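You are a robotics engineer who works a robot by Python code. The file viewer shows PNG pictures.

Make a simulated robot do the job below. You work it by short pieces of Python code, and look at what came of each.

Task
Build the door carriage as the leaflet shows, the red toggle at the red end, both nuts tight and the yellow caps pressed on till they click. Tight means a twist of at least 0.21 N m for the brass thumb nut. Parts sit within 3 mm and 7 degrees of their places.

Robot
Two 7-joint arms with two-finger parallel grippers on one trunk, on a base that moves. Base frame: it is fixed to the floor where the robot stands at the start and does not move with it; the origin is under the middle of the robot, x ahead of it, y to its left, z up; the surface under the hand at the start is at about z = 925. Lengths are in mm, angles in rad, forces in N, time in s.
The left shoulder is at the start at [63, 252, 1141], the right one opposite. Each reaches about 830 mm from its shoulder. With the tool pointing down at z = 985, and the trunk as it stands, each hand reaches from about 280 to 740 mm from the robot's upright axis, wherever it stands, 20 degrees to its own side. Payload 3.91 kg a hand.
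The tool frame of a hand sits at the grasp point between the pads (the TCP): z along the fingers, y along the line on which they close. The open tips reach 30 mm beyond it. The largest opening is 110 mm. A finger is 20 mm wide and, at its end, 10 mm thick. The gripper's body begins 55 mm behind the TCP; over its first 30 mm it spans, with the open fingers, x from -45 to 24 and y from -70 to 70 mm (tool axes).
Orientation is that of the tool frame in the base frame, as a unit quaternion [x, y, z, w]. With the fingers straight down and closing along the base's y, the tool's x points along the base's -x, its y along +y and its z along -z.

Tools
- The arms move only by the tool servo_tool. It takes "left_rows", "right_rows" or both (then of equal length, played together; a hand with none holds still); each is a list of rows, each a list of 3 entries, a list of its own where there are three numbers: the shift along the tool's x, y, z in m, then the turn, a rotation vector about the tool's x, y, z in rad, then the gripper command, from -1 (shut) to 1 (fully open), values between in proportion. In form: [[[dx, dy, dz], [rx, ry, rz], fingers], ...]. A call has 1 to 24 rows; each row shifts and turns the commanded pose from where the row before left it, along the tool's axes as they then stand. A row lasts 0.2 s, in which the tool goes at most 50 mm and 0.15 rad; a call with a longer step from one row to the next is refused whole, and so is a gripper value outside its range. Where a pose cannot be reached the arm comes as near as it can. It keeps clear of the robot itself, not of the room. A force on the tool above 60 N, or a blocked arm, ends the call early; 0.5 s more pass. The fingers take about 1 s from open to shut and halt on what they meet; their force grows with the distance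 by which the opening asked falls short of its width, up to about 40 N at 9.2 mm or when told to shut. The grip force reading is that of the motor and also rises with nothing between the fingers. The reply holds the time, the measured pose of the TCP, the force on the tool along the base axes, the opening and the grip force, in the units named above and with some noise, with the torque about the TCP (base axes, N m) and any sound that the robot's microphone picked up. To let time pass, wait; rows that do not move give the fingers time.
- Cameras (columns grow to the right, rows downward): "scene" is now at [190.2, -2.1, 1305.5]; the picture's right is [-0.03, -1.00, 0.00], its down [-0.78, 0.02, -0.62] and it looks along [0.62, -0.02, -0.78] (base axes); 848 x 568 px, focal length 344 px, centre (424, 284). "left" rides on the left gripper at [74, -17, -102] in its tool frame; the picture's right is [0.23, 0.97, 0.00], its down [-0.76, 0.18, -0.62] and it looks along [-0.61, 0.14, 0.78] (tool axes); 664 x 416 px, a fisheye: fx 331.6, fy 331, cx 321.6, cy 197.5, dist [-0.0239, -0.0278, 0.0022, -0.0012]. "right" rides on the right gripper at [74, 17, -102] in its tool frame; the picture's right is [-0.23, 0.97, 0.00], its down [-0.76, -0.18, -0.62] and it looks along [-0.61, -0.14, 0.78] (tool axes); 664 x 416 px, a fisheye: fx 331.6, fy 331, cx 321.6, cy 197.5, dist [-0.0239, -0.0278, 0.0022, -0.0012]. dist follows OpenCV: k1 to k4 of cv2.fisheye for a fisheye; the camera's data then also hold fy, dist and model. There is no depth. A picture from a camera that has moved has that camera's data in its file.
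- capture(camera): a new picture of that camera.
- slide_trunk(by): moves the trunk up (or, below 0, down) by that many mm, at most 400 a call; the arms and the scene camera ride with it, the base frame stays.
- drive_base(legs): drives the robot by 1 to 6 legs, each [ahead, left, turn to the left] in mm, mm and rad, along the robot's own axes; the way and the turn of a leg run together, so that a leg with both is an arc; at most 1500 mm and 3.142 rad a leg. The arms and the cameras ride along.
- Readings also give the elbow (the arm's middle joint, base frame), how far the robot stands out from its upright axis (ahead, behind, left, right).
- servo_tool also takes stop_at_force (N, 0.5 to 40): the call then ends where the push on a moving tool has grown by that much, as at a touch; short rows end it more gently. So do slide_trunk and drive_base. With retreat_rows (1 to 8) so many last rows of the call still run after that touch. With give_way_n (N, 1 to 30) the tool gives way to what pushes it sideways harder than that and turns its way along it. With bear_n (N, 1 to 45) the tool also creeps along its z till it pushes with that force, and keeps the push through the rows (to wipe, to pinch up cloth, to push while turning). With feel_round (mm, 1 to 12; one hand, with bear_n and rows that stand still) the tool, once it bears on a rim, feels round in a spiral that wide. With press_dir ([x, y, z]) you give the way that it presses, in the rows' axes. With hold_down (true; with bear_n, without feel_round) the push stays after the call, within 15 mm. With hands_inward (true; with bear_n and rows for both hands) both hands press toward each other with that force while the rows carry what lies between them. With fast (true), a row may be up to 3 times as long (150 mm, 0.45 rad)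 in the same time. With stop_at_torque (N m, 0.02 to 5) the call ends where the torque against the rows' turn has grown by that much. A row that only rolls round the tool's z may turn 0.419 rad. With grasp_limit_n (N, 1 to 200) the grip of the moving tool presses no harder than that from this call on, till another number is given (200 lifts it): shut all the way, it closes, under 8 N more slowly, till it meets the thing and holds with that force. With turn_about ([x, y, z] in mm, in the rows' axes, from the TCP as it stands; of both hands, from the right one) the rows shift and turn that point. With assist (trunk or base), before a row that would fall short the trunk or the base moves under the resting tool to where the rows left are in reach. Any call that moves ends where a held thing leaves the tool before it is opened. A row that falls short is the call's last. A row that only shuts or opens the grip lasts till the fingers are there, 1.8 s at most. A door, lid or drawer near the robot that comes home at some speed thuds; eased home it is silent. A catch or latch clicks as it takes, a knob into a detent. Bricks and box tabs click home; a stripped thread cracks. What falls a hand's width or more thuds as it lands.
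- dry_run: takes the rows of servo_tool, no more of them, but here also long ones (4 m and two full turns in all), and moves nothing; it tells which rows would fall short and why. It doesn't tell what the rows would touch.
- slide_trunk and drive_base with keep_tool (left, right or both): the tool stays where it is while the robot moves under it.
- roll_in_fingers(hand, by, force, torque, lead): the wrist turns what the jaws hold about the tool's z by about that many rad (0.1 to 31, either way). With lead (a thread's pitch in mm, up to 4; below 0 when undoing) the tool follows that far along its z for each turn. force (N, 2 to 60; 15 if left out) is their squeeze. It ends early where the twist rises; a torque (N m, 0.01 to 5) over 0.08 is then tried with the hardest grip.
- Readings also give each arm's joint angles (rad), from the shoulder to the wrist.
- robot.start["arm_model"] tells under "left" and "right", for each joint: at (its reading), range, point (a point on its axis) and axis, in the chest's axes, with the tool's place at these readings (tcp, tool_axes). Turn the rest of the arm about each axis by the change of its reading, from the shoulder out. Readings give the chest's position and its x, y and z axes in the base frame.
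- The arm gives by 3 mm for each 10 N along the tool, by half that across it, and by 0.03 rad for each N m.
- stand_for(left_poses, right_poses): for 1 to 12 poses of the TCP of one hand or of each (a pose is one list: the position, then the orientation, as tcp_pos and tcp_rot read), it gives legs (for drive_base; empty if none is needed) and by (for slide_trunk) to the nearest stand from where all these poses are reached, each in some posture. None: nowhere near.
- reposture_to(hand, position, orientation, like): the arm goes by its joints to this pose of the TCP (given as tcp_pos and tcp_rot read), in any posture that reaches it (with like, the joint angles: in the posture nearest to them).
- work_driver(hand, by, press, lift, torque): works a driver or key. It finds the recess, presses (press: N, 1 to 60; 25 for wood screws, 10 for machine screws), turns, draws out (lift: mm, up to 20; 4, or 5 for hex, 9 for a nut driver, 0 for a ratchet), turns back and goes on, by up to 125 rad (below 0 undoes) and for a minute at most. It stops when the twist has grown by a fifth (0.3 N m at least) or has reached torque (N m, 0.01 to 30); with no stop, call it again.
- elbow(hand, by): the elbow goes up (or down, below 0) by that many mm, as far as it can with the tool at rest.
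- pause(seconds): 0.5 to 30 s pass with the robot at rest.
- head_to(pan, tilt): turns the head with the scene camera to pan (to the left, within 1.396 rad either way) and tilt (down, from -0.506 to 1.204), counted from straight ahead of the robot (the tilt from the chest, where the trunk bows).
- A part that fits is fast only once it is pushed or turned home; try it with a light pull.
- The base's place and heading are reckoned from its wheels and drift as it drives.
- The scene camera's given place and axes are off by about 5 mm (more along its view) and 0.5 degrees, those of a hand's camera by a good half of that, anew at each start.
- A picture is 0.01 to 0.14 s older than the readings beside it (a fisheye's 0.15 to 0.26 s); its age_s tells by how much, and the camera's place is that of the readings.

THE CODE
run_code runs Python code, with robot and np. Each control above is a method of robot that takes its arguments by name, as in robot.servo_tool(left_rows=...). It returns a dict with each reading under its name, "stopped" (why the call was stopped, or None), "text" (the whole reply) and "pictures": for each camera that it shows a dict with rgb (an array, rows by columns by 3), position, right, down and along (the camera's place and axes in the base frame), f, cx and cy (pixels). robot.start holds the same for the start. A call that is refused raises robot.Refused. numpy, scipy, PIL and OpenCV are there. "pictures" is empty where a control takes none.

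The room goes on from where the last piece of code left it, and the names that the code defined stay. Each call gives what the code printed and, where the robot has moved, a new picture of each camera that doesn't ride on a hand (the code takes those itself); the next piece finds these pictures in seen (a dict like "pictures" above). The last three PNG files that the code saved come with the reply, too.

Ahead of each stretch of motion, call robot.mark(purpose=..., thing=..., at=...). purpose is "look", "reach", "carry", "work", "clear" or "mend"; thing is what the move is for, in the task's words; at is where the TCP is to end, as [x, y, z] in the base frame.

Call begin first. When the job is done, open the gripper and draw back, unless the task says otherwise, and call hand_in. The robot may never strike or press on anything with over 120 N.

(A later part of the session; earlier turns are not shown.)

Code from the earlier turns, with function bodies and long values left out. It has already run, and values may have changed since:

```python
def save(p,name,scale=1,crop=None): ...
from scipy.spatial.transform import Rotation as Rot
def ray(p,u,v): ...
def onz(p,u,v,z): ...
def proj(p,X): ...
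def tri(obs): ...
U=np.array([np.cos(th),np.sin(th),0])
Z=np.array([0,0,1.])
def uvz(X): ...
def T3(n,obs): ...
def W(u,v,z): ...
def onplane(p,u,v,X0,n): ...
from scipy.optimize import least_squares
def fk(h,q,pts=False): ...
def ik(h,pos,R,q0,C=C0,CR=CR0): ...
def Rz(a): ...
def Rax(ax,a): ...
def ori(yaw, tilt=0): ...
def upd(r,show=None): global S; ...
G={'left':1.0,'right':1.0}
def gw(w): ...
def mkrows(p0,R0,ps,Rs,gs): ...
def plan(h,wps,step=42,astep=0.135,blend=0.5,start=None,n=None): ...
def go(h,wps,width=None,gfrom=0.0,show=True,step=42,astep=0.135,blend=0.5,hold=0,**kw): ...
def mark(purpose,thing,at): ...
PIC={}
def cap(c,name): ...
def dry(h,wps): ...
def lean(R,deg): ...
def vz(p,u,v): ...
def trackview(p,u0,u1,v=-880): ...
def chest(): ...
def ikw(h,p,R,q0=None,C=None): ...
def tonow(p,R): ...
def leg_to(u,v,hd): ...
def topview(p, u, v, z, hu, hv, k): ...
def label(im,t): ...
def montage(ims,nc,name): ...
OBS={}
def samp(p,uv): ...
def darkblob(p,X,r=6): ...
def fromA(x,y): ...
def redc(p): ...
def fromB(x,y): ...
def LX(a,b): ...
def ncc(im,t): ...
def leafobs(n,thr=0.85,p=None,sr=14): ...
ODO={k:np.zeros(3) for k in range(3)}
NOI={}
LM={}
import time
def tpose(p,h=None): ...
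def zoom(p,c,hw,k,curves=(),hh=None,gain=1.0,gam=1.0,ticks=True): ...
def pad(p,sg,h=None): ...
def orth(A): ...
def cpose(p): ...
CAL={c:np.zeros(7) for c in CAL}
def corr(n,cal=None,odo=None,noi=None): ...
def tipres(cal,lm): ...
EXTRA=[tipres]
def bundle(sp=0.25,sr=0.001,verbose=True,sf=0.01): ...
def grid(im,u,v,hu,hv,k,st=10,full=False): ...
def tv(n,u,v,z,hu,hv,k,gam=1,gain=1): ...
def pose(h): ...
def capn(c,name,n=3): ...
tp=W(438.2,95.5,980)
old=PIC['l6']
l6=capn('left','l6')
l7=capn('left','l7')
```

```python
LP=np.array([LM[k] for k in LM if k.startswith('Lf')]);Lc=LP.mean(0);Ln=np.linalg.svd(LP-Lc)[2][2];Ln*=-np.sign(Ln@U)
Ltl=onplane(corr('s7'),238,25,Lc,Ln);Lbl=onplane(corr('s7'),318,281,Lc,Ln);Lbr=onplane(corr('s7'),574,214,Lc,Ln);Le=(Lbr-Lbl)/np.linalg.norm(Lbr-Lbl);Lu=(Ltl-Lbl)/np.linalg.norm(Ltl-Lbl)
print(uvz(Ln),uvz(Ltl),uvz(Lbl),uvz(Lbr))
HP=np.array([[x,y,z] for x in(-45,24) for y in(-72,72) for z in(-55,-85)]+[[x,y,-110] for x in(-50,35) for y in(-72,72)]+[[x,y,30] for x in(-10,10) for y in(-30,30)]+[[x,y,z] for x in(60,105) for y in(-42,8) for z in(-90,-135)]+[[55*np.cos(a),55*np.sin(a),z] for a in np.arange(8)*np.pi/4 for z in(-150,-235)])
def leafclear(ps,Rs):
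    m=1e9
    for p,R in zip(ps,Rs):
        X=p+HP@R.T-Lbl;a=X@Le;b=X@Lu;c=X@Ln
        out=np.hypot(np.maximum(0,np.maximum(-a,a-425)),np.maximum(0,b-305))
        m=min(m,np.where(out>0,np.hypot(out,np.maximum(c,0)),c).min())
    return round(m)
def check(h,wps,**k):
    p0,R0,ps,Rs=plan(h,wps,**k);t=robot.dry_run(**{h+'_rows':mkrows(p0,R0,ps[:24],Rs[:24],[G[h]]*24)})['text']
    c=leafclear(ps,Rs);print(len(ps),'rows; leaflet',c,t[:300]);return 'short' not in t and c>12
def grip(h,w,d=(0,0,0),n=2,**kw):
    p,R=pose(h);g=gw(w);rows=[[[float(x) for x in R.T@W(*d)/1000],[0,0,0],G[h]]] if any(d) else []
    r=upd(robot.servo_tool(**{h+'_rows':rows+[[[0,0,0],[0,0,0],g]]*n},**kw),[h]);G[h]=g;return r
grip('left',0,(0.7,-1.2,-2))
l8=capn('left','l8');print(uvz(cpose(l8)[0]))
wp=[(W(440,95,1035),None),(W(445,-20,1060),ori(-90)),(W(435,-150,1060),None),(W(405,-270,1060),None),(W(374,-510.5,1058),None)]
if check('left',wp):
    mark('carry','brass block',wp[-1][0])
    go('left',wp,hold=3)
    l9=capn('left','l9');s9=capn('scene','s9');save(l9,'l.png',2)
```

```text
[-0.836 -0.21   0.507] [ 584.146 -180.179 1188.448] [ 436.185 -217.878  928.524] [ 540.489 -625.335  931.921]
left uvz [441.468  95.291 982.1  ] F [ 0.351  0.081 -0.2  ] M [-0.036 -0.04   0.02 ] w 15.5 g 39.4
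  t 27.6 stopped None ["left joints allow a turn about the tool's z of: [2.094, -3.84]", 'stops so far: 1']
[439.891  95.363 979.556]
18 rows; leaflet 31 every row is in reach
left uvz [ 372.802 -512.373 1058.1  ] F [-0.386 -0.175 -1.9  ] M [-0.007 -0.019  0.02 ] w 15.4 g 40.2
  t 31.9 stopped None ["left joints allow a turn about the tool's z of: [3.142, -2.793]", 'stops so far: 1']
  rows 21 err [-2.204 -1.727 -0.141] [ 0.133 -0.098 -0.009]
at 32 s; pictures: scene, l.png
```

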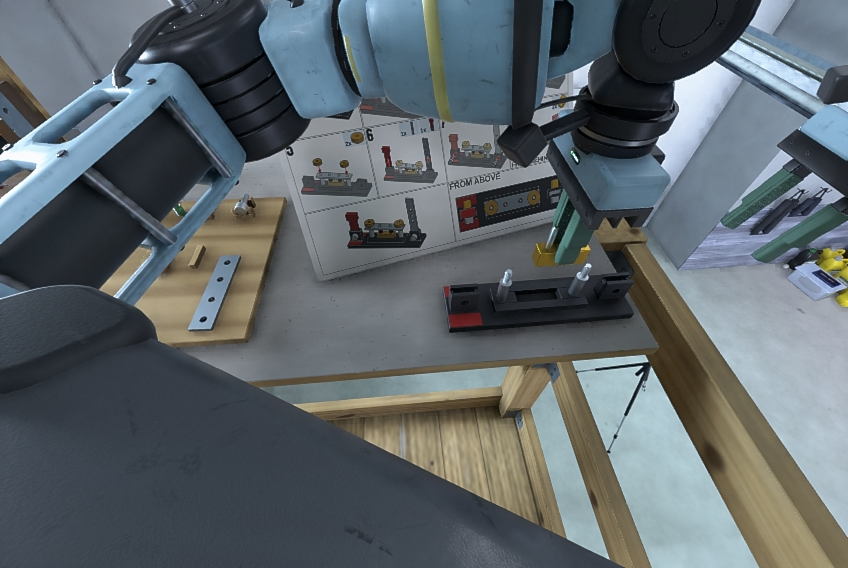

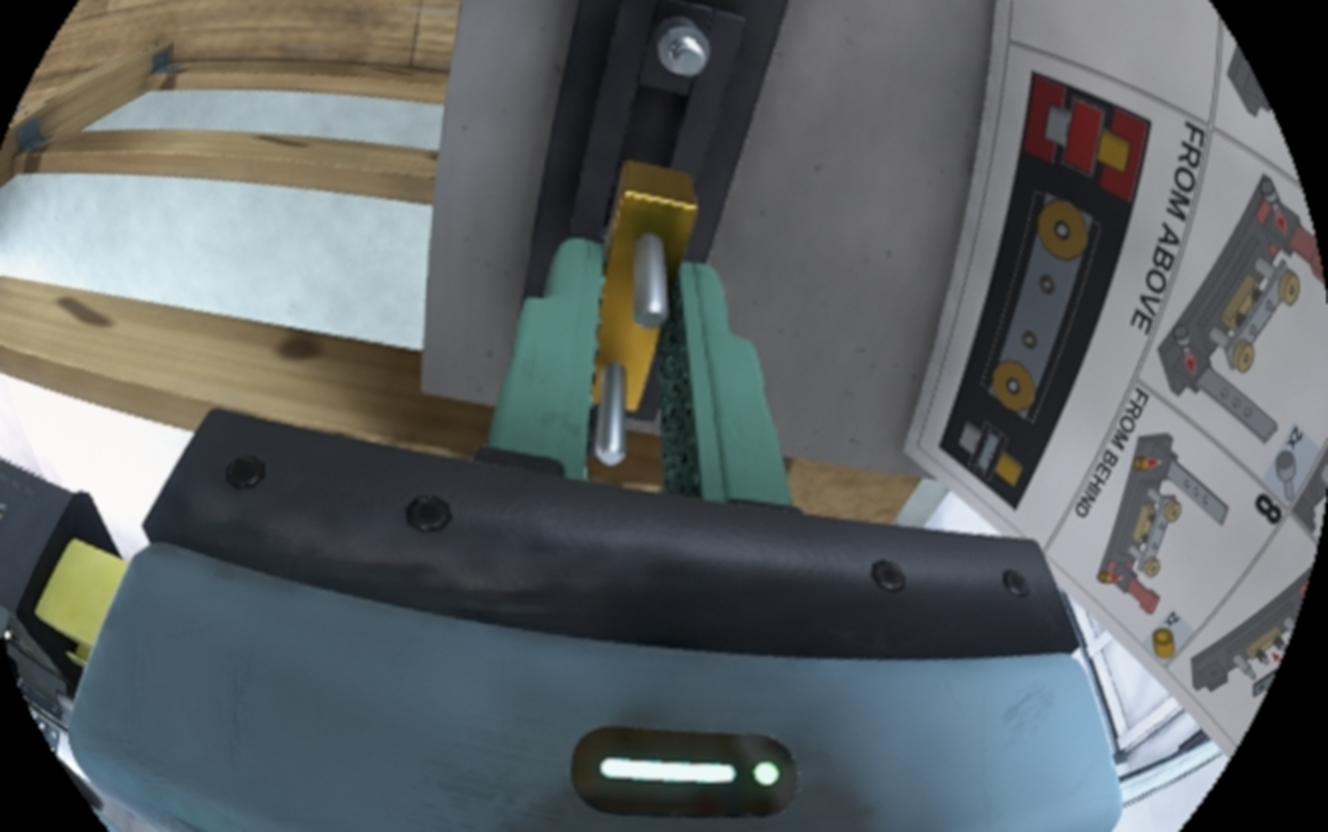

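```python
def bundle(verbose=True,sf=0.005):
    pics=sorted({k[0] for k in OBS});lms=sorted({k[1] for k in OBS if sum(1 for q in OBS if q[1]==k[1])>1})
    for lm in lms:
        if lm not in LM: LM[lm]=tri([(corr(n),*OBS[n,l][:2]) for n,l in OBS if l==lm])[0]
    cams=list(CAL);sts=list(ODO)
    x0=np.concatenate([CAL[c] for c in cams]+[ODO[k] for k in sts]+[NOI.get(n,np.zeros(6)) for n in pics]+[LM[l] for l in lms])
    pn=lambda n:[.3]*3+[.001]*3 if PIC[n]['cam']=='scene' else [2.5]*3+[.008]*3 if n in('r1','r3','l3') else [.8]*3+[.0015]*3
    sc=np.concatenate([[4,4,6,.009,.009,.009,sf],[2.5,2.5,3.5,.005,.005,.005,sf],[2.5,2.5,3.5,.005,.005,.005,sf]]+[[4,4,.008]]*len(sts)+[pn(n) for n in pics])
    by={n:[l for l in lms if (n,l) in OBS] for n in pics};ob={n:np.array([OBS[n,l] for l in by[n]]) for n in pics}
    def un(x):
        cal={c:x[7*i:7*i+7] for i,c in enumerate(cams)};o=21
        odo={k:x[o+3*i:o+3*i+3] for i,k in enumerate(sts)};o+=3*len(sts)
        noi={n:x[o+6*i:o+6*i+6] for i,n in enumerate(pics)};o+=6*len(pics)
        return cal,odo,noi,{l:x[o+3*i:o+3*i+3] for i,l in enumerate(lms)}
    def f(x):
        cal,odo,noi,lm=un(x);res=[x[:len(sc)]/sc]
        for n in pics:
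            if by[n]:
                r=((proj(corr(n,cal,odo,noi),[lm[l] for l in by[n]])-ob[n][:,:2])/ob[n][:,2:]).ravel()
                res.append(r*np.sqrt(2/(np.sqrt(1+r*r/4)+1)))
        for g in EXTRA: res.append(np.atleast_1d(g(cal,lm)))
        return np.concatenate(res)
    r=least_squares(f,x0,x_scale=np.r_[sc,np.ones(3*len(lms))],max_nfev=15)
    cal,odo,noi,lm=un(r.x);CAL.update(cal);ODO.update(odo);NOI.update(noi);LM.update(lm)
    sd=un(np.sqrt(np.diag(np.linalg.pinv(r.jac.T@r.jac))));print('cost',round(r.cost,1))
    for c in cams: print(c,CAL[c][:3],np.degrees(CAL[c][3:6]),'f%',round(CAL[c][6]*100,2),'+-',sd[0][c][:3],round(sd[0][c][6]*100,2))
    if verbose:
        for n in pics:
            if by[n]:
                d=np.linalg.norm(proj(corr(n),[lm[l] for l in by[n]])-ob[n][:,:2],axis=1);print(n,len(d),'rms %.2f'%np.sqrt((d**2).mean()),'worst',by[n][d.argmax()],'%.2f'%d.max(),uvz(NOI[n][:3]).round(2),uvz(NOI[n][3:]*1000).round(1))
        for l in lms:
            if not l.startswith(('Lf','t_')): print(l,uvz(LM[l]).round(1),sd[3][l].round(1))
def vpose(n):
    t,R=cpose(PIC[n]);z=NOI.get(n,np.zeros(6));Q=Rot.from_rotvec(z[3:]).as_matrix();o=PIC[n]['position']
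    return o+z[:3]+Q@(t-o),Q@R
print(leafobs('l9',p=corr('l9')))
OBS['l7','nA']=(*darkblob(corr('l7'),LM['nA']),0.3)
OBS['l9','shL']=(683.5/2-.25,46.5/2-.25,0.5)
bundle()
t,R=vpose('l9');print(uvz(t),np.degrees(uvz(Rot.from_matrix(R@ori(-90).T).as_rotvec())))
montage([tv('l9',374,-490,946,25,42,8,0.7,1.5),tv('l9',374,-511,t[2]-20.3,25,42,8),tv('s9',374,-511,t[2]-20.3,25,42,8),tv('l9',374,-511,t[2]-44.3,25,42,8),tv('s9',374,-511,t[2]-44.3,25,42,8),tv('l9',374,-470,977,25,42,8)],2,'a.png')
```

```text
[('Lf3', 0.99), ('Lf4', 0.99), ('Lf5', 0.98), ('Lf8', 0.99), ('Lf9', 1.0), ('Lf15', 0.99)]
cost 29.2
scene [3.966 5.573 1.248] [-0.024  0.005  0.294] f% -0.25 +- [0.788 0.939 1.567] 0.31
left [ 0.939  1.728 -0.598] [ 0.027  0.53  -0.108] f% -0.44 +- [0.417 0.41  0.827] 0.22
right [-0.235  2.109  2.246] [ 0.054 -0.174 -0.055] f% 0.04 +- [0.513 0.517 0.852] 0.24
l1 13 rms 0.09 worst h2 0.16 [-0.75 -0.06 -0.37] [ 0.2  1.1 -0.1]
l2 13 rms 0.11 worst red 0.22 [-0.17  0.07  0.21] [-0.2 -0.  -0.2]
l3 2 rms 0.08 worst nB 0.08 [0.76 1.17 1.31] [-2.8  0.6  9.8]
l4 2 rms 0.04 worst nA 0.04 [ 0.05 -0.11  0.08] [-0.1 -0.1 -0.2]
l5 2 rms 0.09 worst nA 0.12 [1.01 0.32 0.59] [ 0.1 -1.1  0.4]
l7 1 rms 0.04 worst nA 0.04 [-0.25 -0.31 -0.05] [-0.1  0.1 -0.2]
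l9 7 rms 0.25 worst shL 0.57 [ 0.39 -0.53 -0.  ] [-0.6 -0.1  1.2]
r0 10 rms 0.19 worst Lf3 0.42 [-0.17  0.73 -0.45] [ 0.6  0.3 -0.7]
r1 8 rms 0.45 worst shL 0.83 [1.95 1.8  1.1 ] [ 6.4 -0.7 12.6]
r3 6 rms 0.30 worst shR 0.59 [-0.7  -0.31 -1.04] [-0.4  0.6  0.5]
s1 27 rms 0.12 worst pkFL 0.40 [ 0.1  -0.11 -0.06] [-0.7  0.  -0.2]
s2 23 rms 0.11 worst pkFL 0.39 [ 0.   -0.02 -0.05] [ 0.   0.4 -0.1]
s3 29 rms 0.12 worst shL 0.43 [-0.    0.02  0.06] [ 0.1 -0.1  0.2]
s7 29 rms 0.23 worst shL 0.85 [-0.14  0.06  0.04] [ 0.4 -0.1  0.1]
h1 [474.8 -88.3 939.1] [0.7 0.7 0.8]
h2 [443.9 -86.8 939. ] [0.6 0.6 0.8]
h3 [410.  -85.3 938.8] [0.6 0.6 0.8]
h4 [379.  -83.9 938.7] [0.6 0.6 0.8]
nA [547.7  83.6 949.3] [0.9 0.6 1. ]
nB [474.8   5.8 949. ] [0.7 0.6 0.8]
pkFL [ 354.7 -450.7  944.1] [1.2 0.9 1.6]
pkFR [ 354.9 -569.9  945. ] [1.2 1.  1.4]
red [ 351.6 -412.5  934.6] [0.8 0.7 1.1]
shL [ 373.9 -462.   977.4] [0.8 0.7 1.1]
shR [ 375.  -558.7  976.7] [1.1 1.  1.3]
stL [ 375.6 -462.8  995.9] [1.3 0.9 1.4]
stR [ 375.5 -558.3  997.2] [1.1 0.9 1.2]
[ 372.281 -512.795 1057.899] [ 0.101 -0.103  0.061]
at 32 s; pictures: a.png
```

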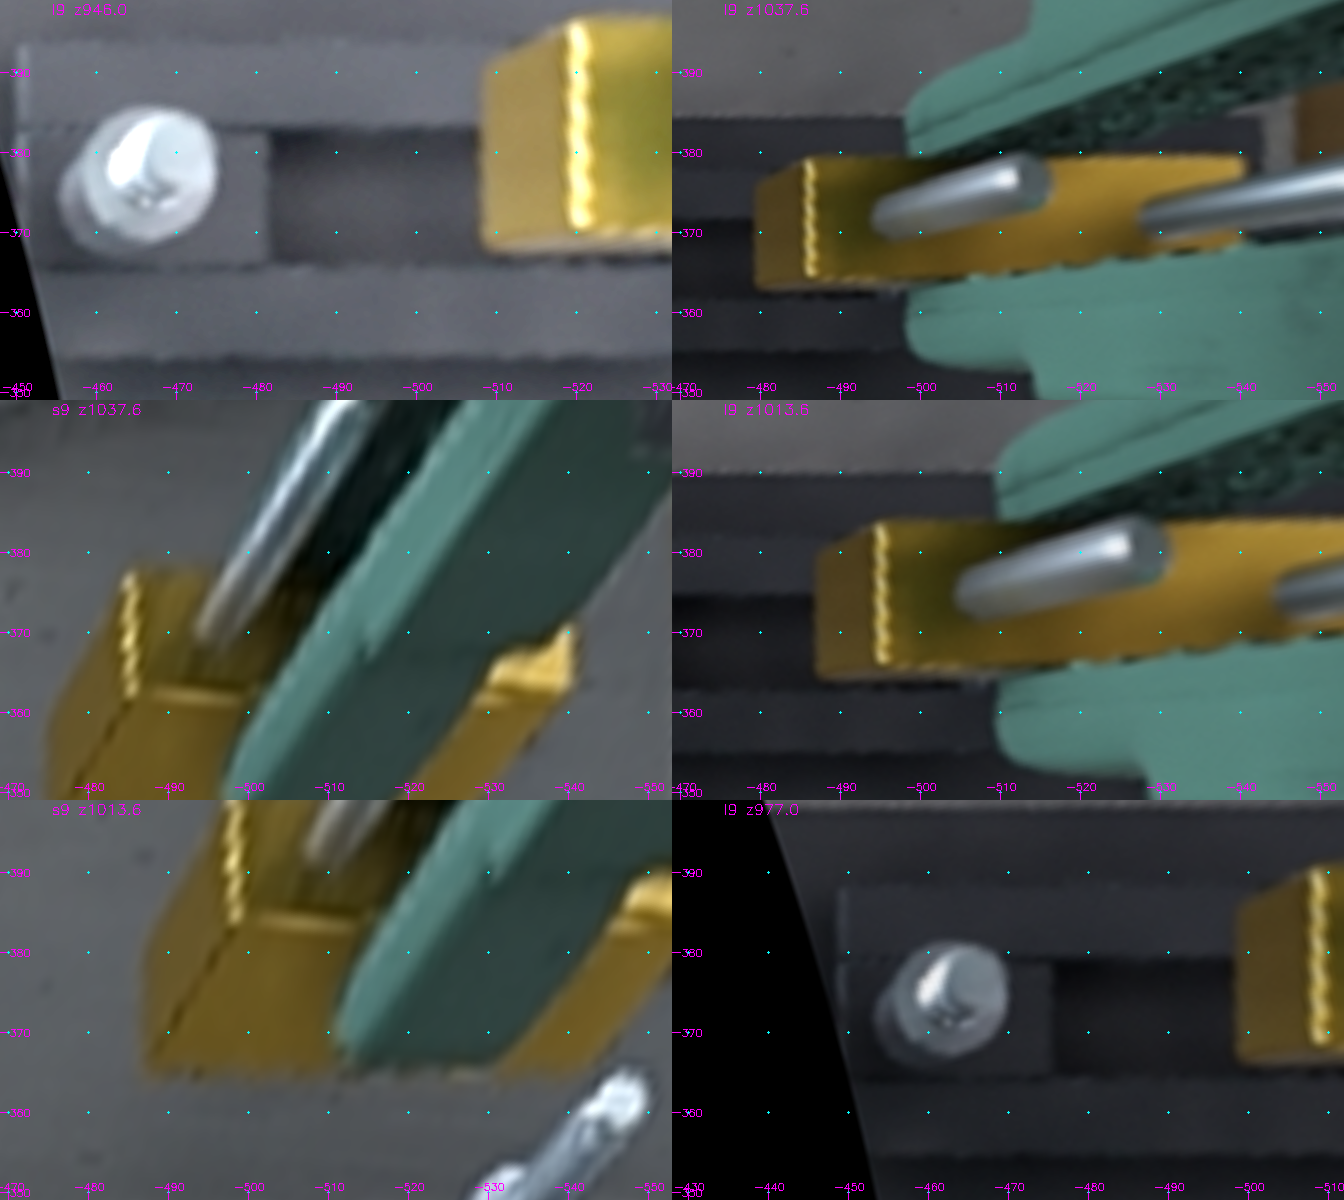

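```python
def rel(h,d,R=None,**kw):
    p,R0=pose(h);return go(h,[(p+W(*d),R)],**kw)
def locate(n,leaf=True):
    # place one picture against the known landmarks
    if leaf: leafobs(n,p=corr(n),sr=8,thr=0.93)
    ks=[l for (m,l) in OBS if m==n and l in LM]
    if ks:
        ob=np.array([OBS[n,l] for l in ks]);X=[LM[l] for l in ks];sc=np.array([.8]*3+[.0015]*3)
        f=lambda z:np.r_[z/sc,((proj(corr(n,noi={n:z}),X)-ob[:,:2])/ob[:,2:]).ravel()]
        NOI[n]=least_squares(f,np.zeros(6),x_scale=sc,loss='soft_l1',f_scale=2).x
    t,R=vpose(n);print(n,len(ks),'marks; tool',uvz(t),'given',uvz(cpose(PIC[n])[0]));return uvz(t)
mark('carry','brass block',W(374.8,-509.3,979))
p,R=pose('left');tp=p+W(2.5,3.5,993.5-1057.9)
go('left',[(tp,ori(-90))],step=28,hold=3)
l10=capn('left','l10');s10=capn('scene','s10');t=locate('l10')
montage([tv('l10',374,-500,944.5,25,42,8,0.7,1.5),tv('l10',374,-511,t[2]-22.4,25,42,8),tv('l10',374,-500,t[2]-44.4,25,42,8,0.7,1.5),tv('s10',374,-511,t[2]-44.4,25,42,8,0.7,1.5)],2,'a.png')
```

```text
left uvz [ 376.774 -508.633  993.2  ] F [-0.27  -0.433 -1.8  ] M [ 0.049 -0.04   0.   ] w 15.4 g 40.4
  t 33.4 stopped None ["left joints allow a turn about the tool's z of: [3.142, -2.618]", 'stops so far: 1']
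  rows 7 err [ 1.5   -0.567 -0.19 ] [ 0.203 -0.094  0.046]
l10 3 marks; tool [ 375.551 -509.05   992.967] given [ 375.796 -509.294  993.268]
at 33 s; pictures: scene, a.png
```

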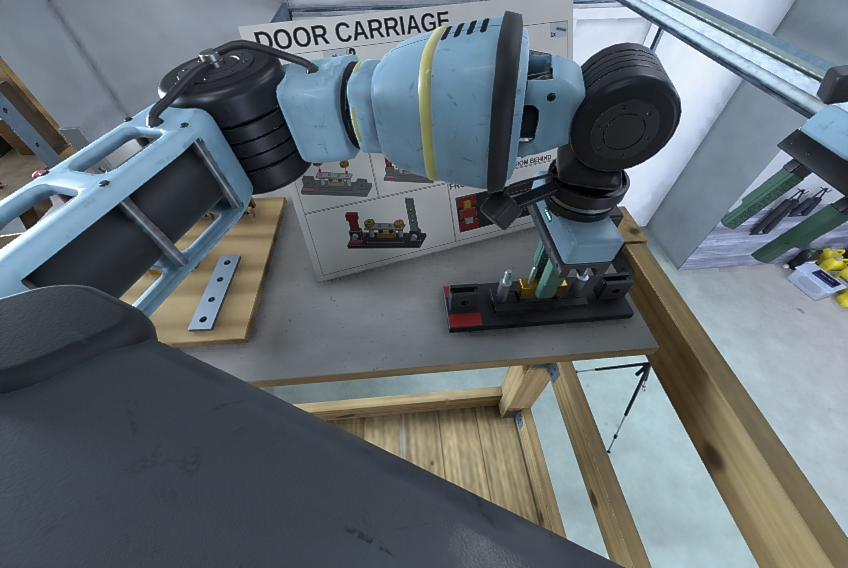

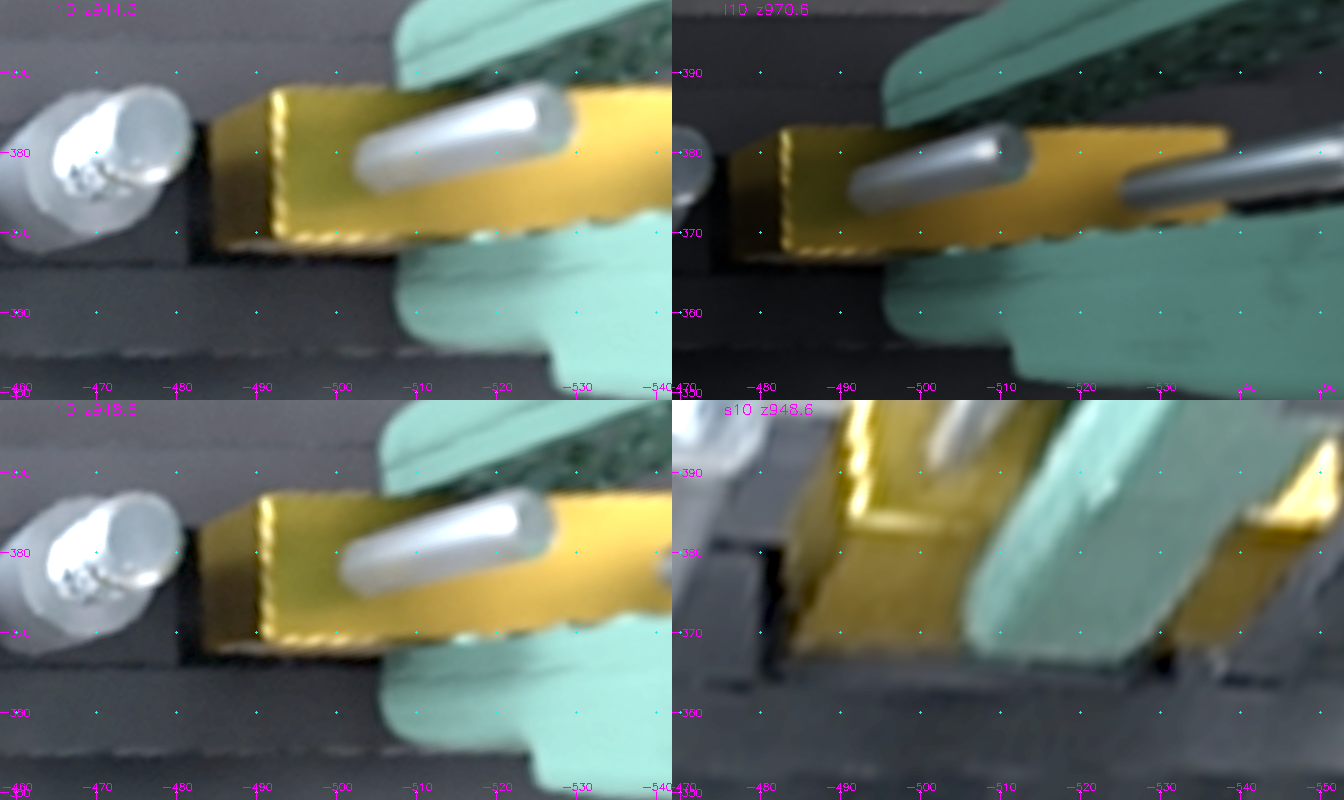

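```python
p,R=pose('left')
go('left',[(p+W(-0.5,0.3,-2.5),None),(p+W(-0.5,0.3,-16.5),None)],step=3,stop_at_force=4,hold=2)
l11=capn('left','l11');t=locate('l11')
save(l11,'l.png',4,(220,0,440,260))
```

```text
left uvz [ 375.956 -507.684  989.2  ] F [-0.702 -0.163 -2.9  ] M [ 0.025 -0.02   0.01 ] w 15.4 g 40.3
  t 34.9 stopped stopped in row 5 (left hand): the force on the tool changed by as much as was asked; the commanded pose now lies on the row's line, as far along as the tool got ["left joints allow a turn about the tool's z of: [3.316, -2.618]", 'stops so far: 1', "stopped in row 5 (left hand): the force on the tool changed by as much as was asked; the commanded pose now lies on the row's line, as far along as the tool got"]
  rows 10 err [-0.636  0.402 12.581] [-0.006  0.087  0.029]
l11 3 marks; tool [ 374.528 -507.877  989.297] given [ 374.66  -508.592  989.349]
at 35 s; pictures: scene, l.png
```

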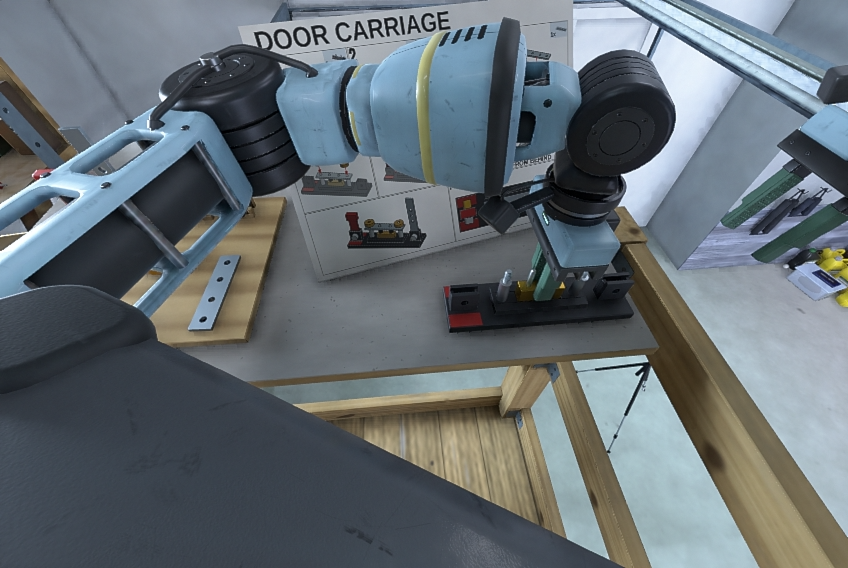

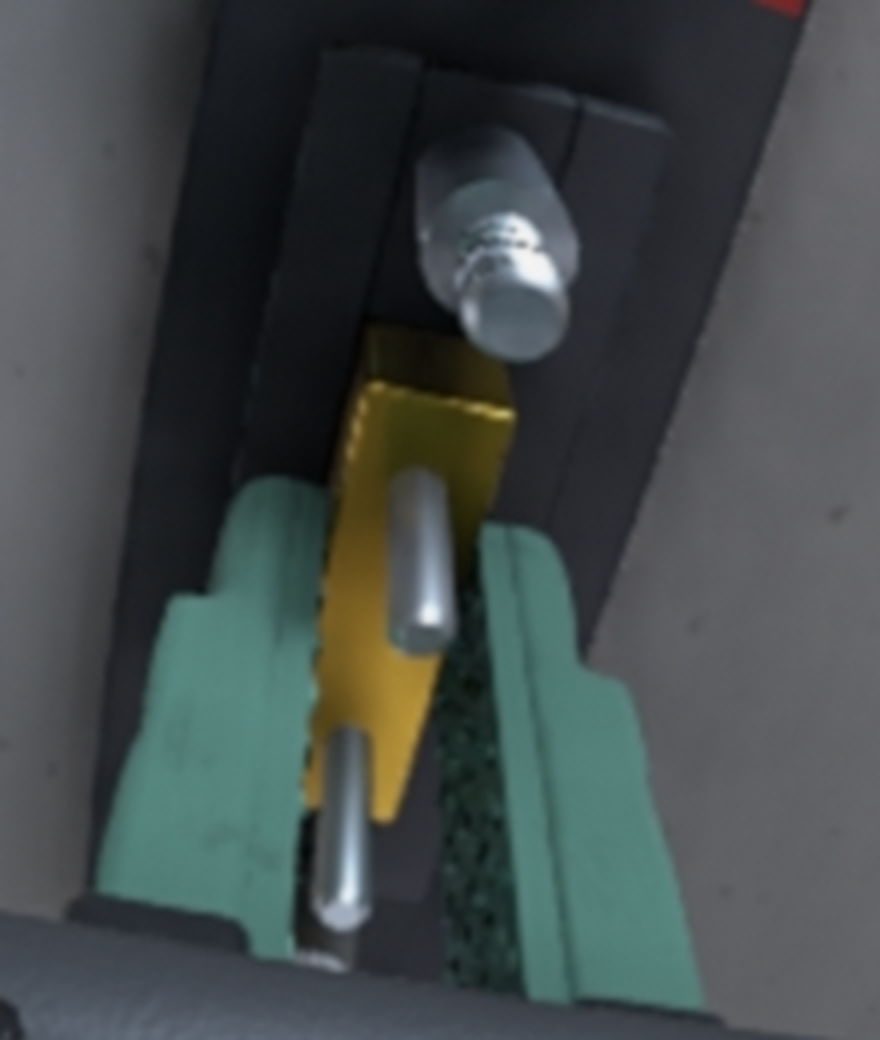

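```python
s11=capn('scene','s11')
montage([tv('l11',374,-490,944.7,20,25,13,0.55,1.6),tv('l10',374,-490,944.7,20,25,13,0.55,1.6),tv('l11',374,-511,t[2]-22.4,25,40,8),tv('s11',374,-511,944.7,25,40,8,0.6,1.5),tv('l9',374,-490,944.7,20,25,13,0.55,1.6),tv('s9',374,-511,944.7,25,40,8,0.6,1.5)],2,'a.png')
```

```text
at 35 s; pictures: a.png
```

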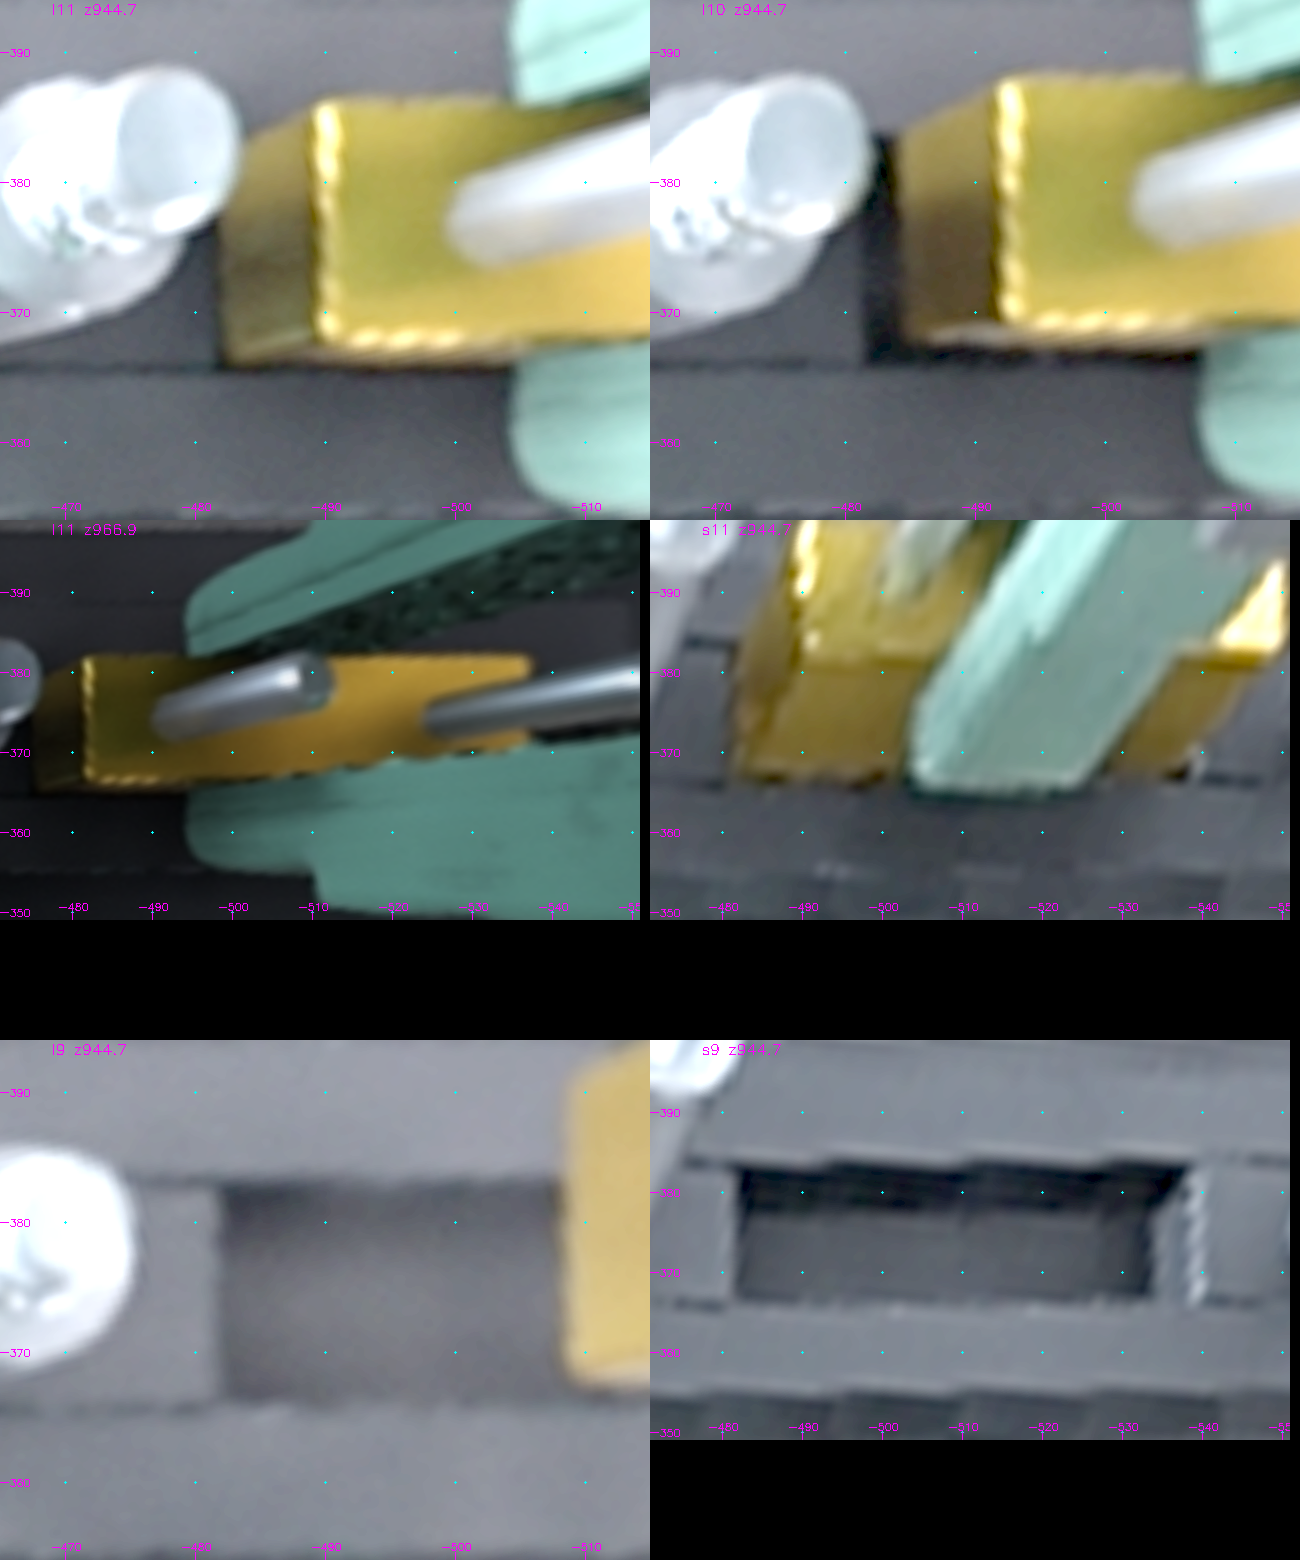

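```python
def steps(h,ds,g=None,show=True,**kw):
    p,R=pose(h);g=G[h] if g is None else g
    rows=[[[float(x) for x in R.T@W(*d)/1000],[0,0,0],g] for d in ds]
    r=upd(robot.servo_tool(**{h+'_rows':rows},**kw),[h] if show else None);G[h]=g
    q,_=pose(h);print('  at',uvz(q),'moved',uvz(q-p));return r
steps('left',[(0.5,-0.9,0.2),(0,0,-1),(0,0,-2)]+[(0,0,-2.5)]*4+[(0,0,0)]*2,stop_at_force=5)
l12=capn('left','l12');t=locate('l12')
montage([tv('l12',374,-490,944.7,20,25,13,0.55,1.6)],1,'a.png')
```

```text
left uvz [ 375.406 -508.011  980.3  ] F [0.  0.  1.1] M [-0.058  0.043  0.   ] w 15.4 g 39.9
  t 37.0 stopped stopped in row 8 (left hand): the force on the tool changed by as much as was asked; the commanded pose now lies on the row's line, as far along as the tool got ["left joints allow a turn about the tool's z of: [3.316, -2.618]", 'stops so far: 1', "stopped in row 8 (left hand): the force on the tool changed by as much as was asked; the commanded pose now lies on the row's line, as far along as the tool got"]
  at [ 374.501 -507.18   981.415] moved [-0.16   1.412 -7.934]
l12 4 marks; tool [ 374.097 -507.858  981.297] given [ 374.501 -507.18   981.415]
at 37 s; pictures: scene, a.png
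```

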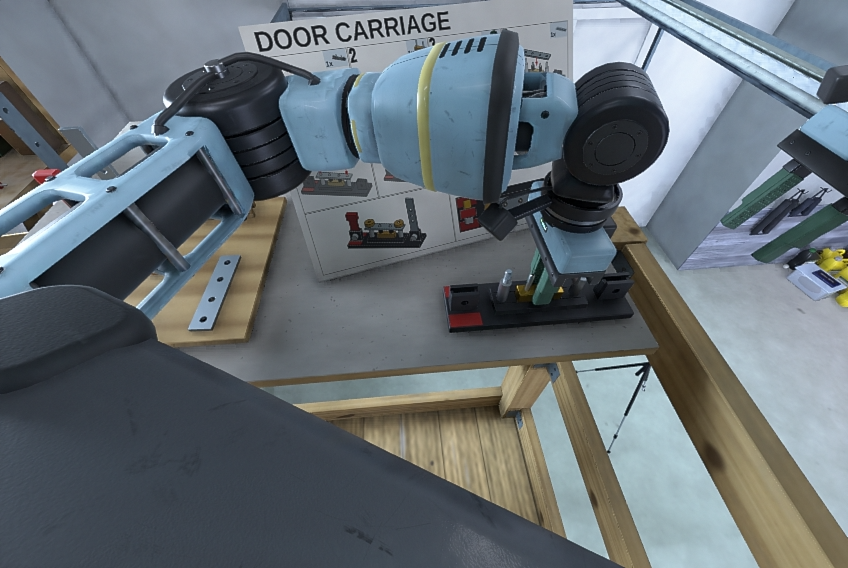

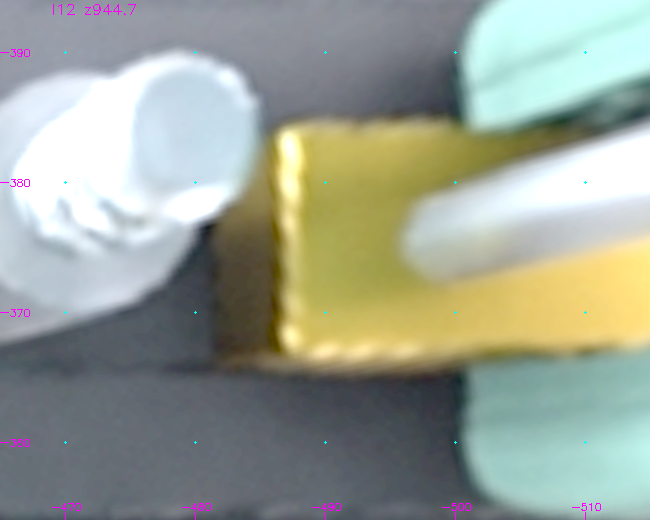

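```python
mark('clear','brass block',pose('left')[0])
grip('left',30,n=3)
l13=capn('left','l13');s13=capn('scene','s13');t=locate('l13')
montage([tv('l13',374,-511,958.8,25,42,8),tv('s13',374,-511,944.7,50,130,2.5,0.7,1.3),tv('l13',374,-511,984,25,42,8),tv('s9',374,-511,944.7,50,130,2.5,0.7,1.3)],2,'a.png')
montage([tv(n,373,-5,953,20,20,7) for n in('s1','s2','s3','l1','l2')]+[tv(n,588,18,953,20,20,7) for n in('s1','s2','s7','l1','l5')]+[tv(n,373,-5,935,20,20,7) for n in('s1','s2','s3','l1','l2')]+[tv(n,588,18,935,20,20,7) for n in('s1','s2','s7','l1','l5')],5,'b.png')
```

```text
left uvz [ 375.406 -508.011  980.2  ] F [0.222 0.023 0.4  ] M [ 0.009 -0.004 -0.01 ] w 30.4 g 0.0
  t 37.9 stopped None ["left joints allow a turn about the tool's z of: [3.316, -2.618]", 'stops so far: 1']
l13 4 marks; tool [ 374.094 -507.774  981.402] given [ 374.533 -507.072  981.404]
at 38 s; pictures: scene, a.png, b.png
```

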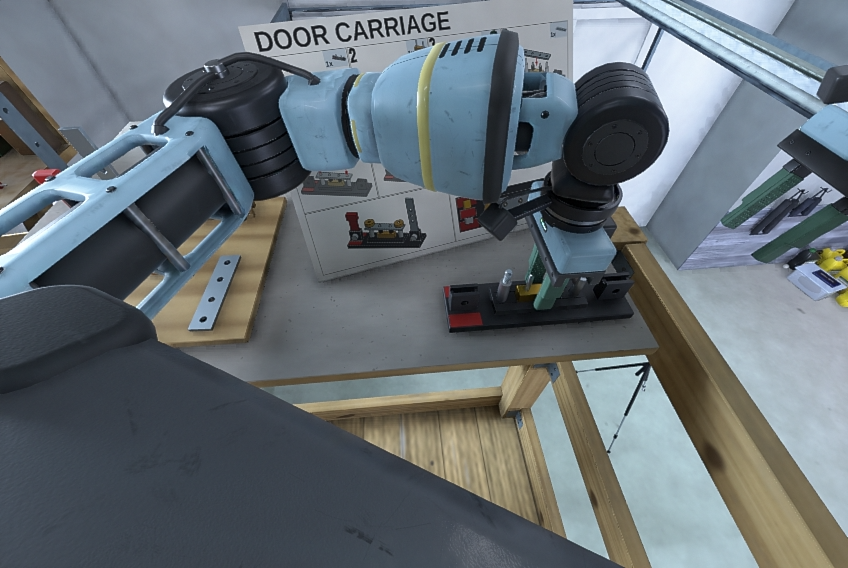

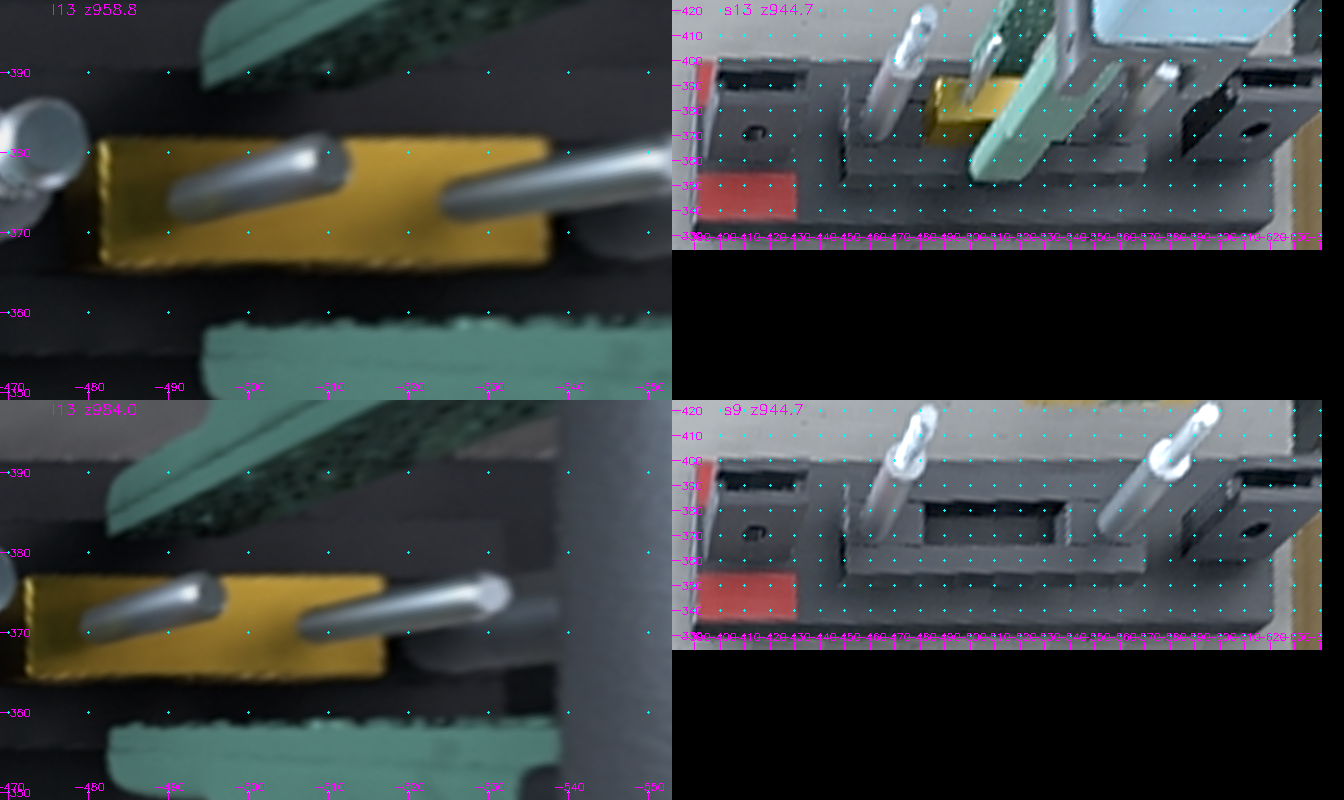

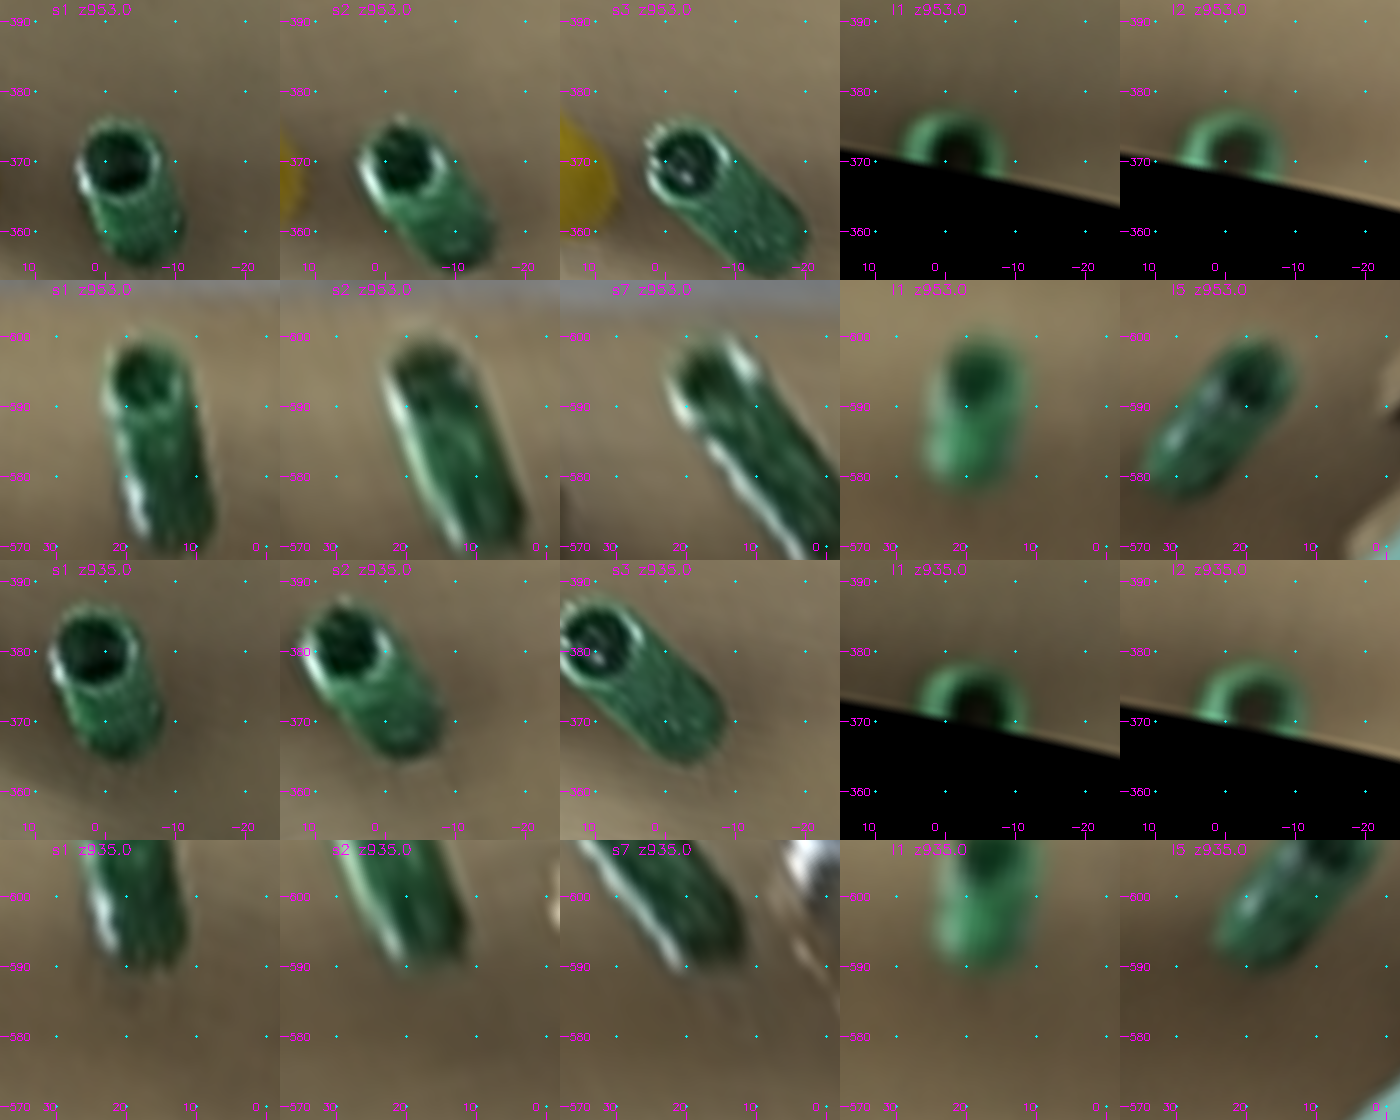

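```python
g1=(370.2,-1.8)
for y,tl in [(-90,0),(-90,12),(-60,-12),(-45,-15),(-120,15)]:
    R=ori(y,tl);tp=W(*g1,948)-25*R[:,2]
    print(y,tl,ikw('left',tp,R))
    check('left',[(W(374,-508,1040),None),(W(400,-300,1055),None),(W(435,-130,1045),R),(tp+45*Z,R),(tp,R)])
```

```text
-90 0 (array([ 2.096,  1.99 , -1.534,  2.493,  1.641, -1.653, -0.563]), np.float64(2.5), array([ 185.,  242., 1137.]), array([ 373.,   -1., 1163.]))
17 rows; leaflet 28 every row is in reach
-90 12 (array([ 2.16 ,  2.126, -1.587,  2.444,  1.741, -1.53 , -0.743]), np.float64(0.0), array([ 141.,  246., 1123.]), array([ 370.,   43., 1158.]))
17 rows; leaflet 31 every row is in reach
-60 -12 (array([ 2.025,  1.818, -1.504,  2.466,  1.643, -1.818,  0.106]), np.float64(0.0), array([ 240.,  227., 1145.]), array([ 393.,  -41., 1158.]))
17 rows; leaflet 24 every row is in reach
-45 -15 (array([ 2.014,  1.783, -1.507,  2.408,  1.699, -1.847,  0.356]), np.float64(0.0), array([ 251.,  223., 1145.]), array([ 410.,  -41., 1156.]))
19 rows; leaflet 20 every row is in reach
-120 15 (array([ 2.182,  2.058, -1.621,  2.353,  1.832, -1.607, -1.276]), np.float64(0.0), array([ 164.,  244., 1122.]), array([ 398.,   46., 1156.]))
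17 rows; leaflet 29 every row is in reach
at 38 s; pictures: scene
```

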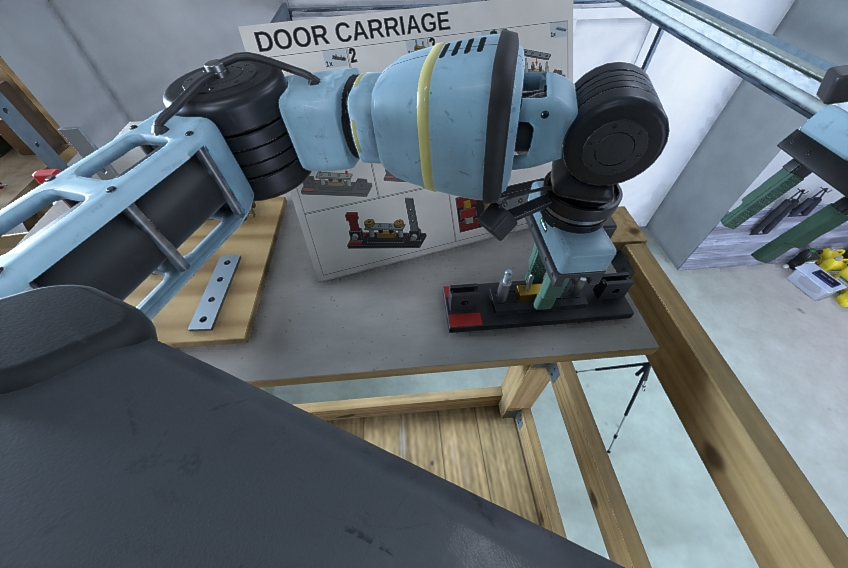

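```python
RS=ori(-90,6)
tp=W(*g1,948)-25*RS[:,2]
mark('reach','first green spring',tp)
go('left',[(W(374,-508,1048),None),(W(400,-300,1055),None),(W(432,-130,1045),RS),(tp+45*Z,RS),(tp,RS)],hold=3)
l14=capn('left','l14');s14=capn('scene','s14');t=locate('l14',False);save(l14,'l.png',2)
montage([tv('l14',373,-5,953,22,25,12),tv('l14',373,-5,935,22,25,12)],2,'a.png')
```

```text
left uvz [370.212  -1.192 972.2  ] F [-0.385  0.679  0.2  ] M [-0.028  0.011 -0.04 ] w 30.4 g 0.0
  t 42.0 stopped None ["left joints allow a turn about the tool's z of: [2.269, -3.665]", 'stops so far: 1']
  rows 20 err [-1.53  -1.144 -3.074] [ 0.118 -0.04  -0.221]
l14 0 marks; tool [368.67   -0.331 969.789] given [368.67   -0.331 969.789]
at 42 s; pictures: scene, l.png, a.png
```

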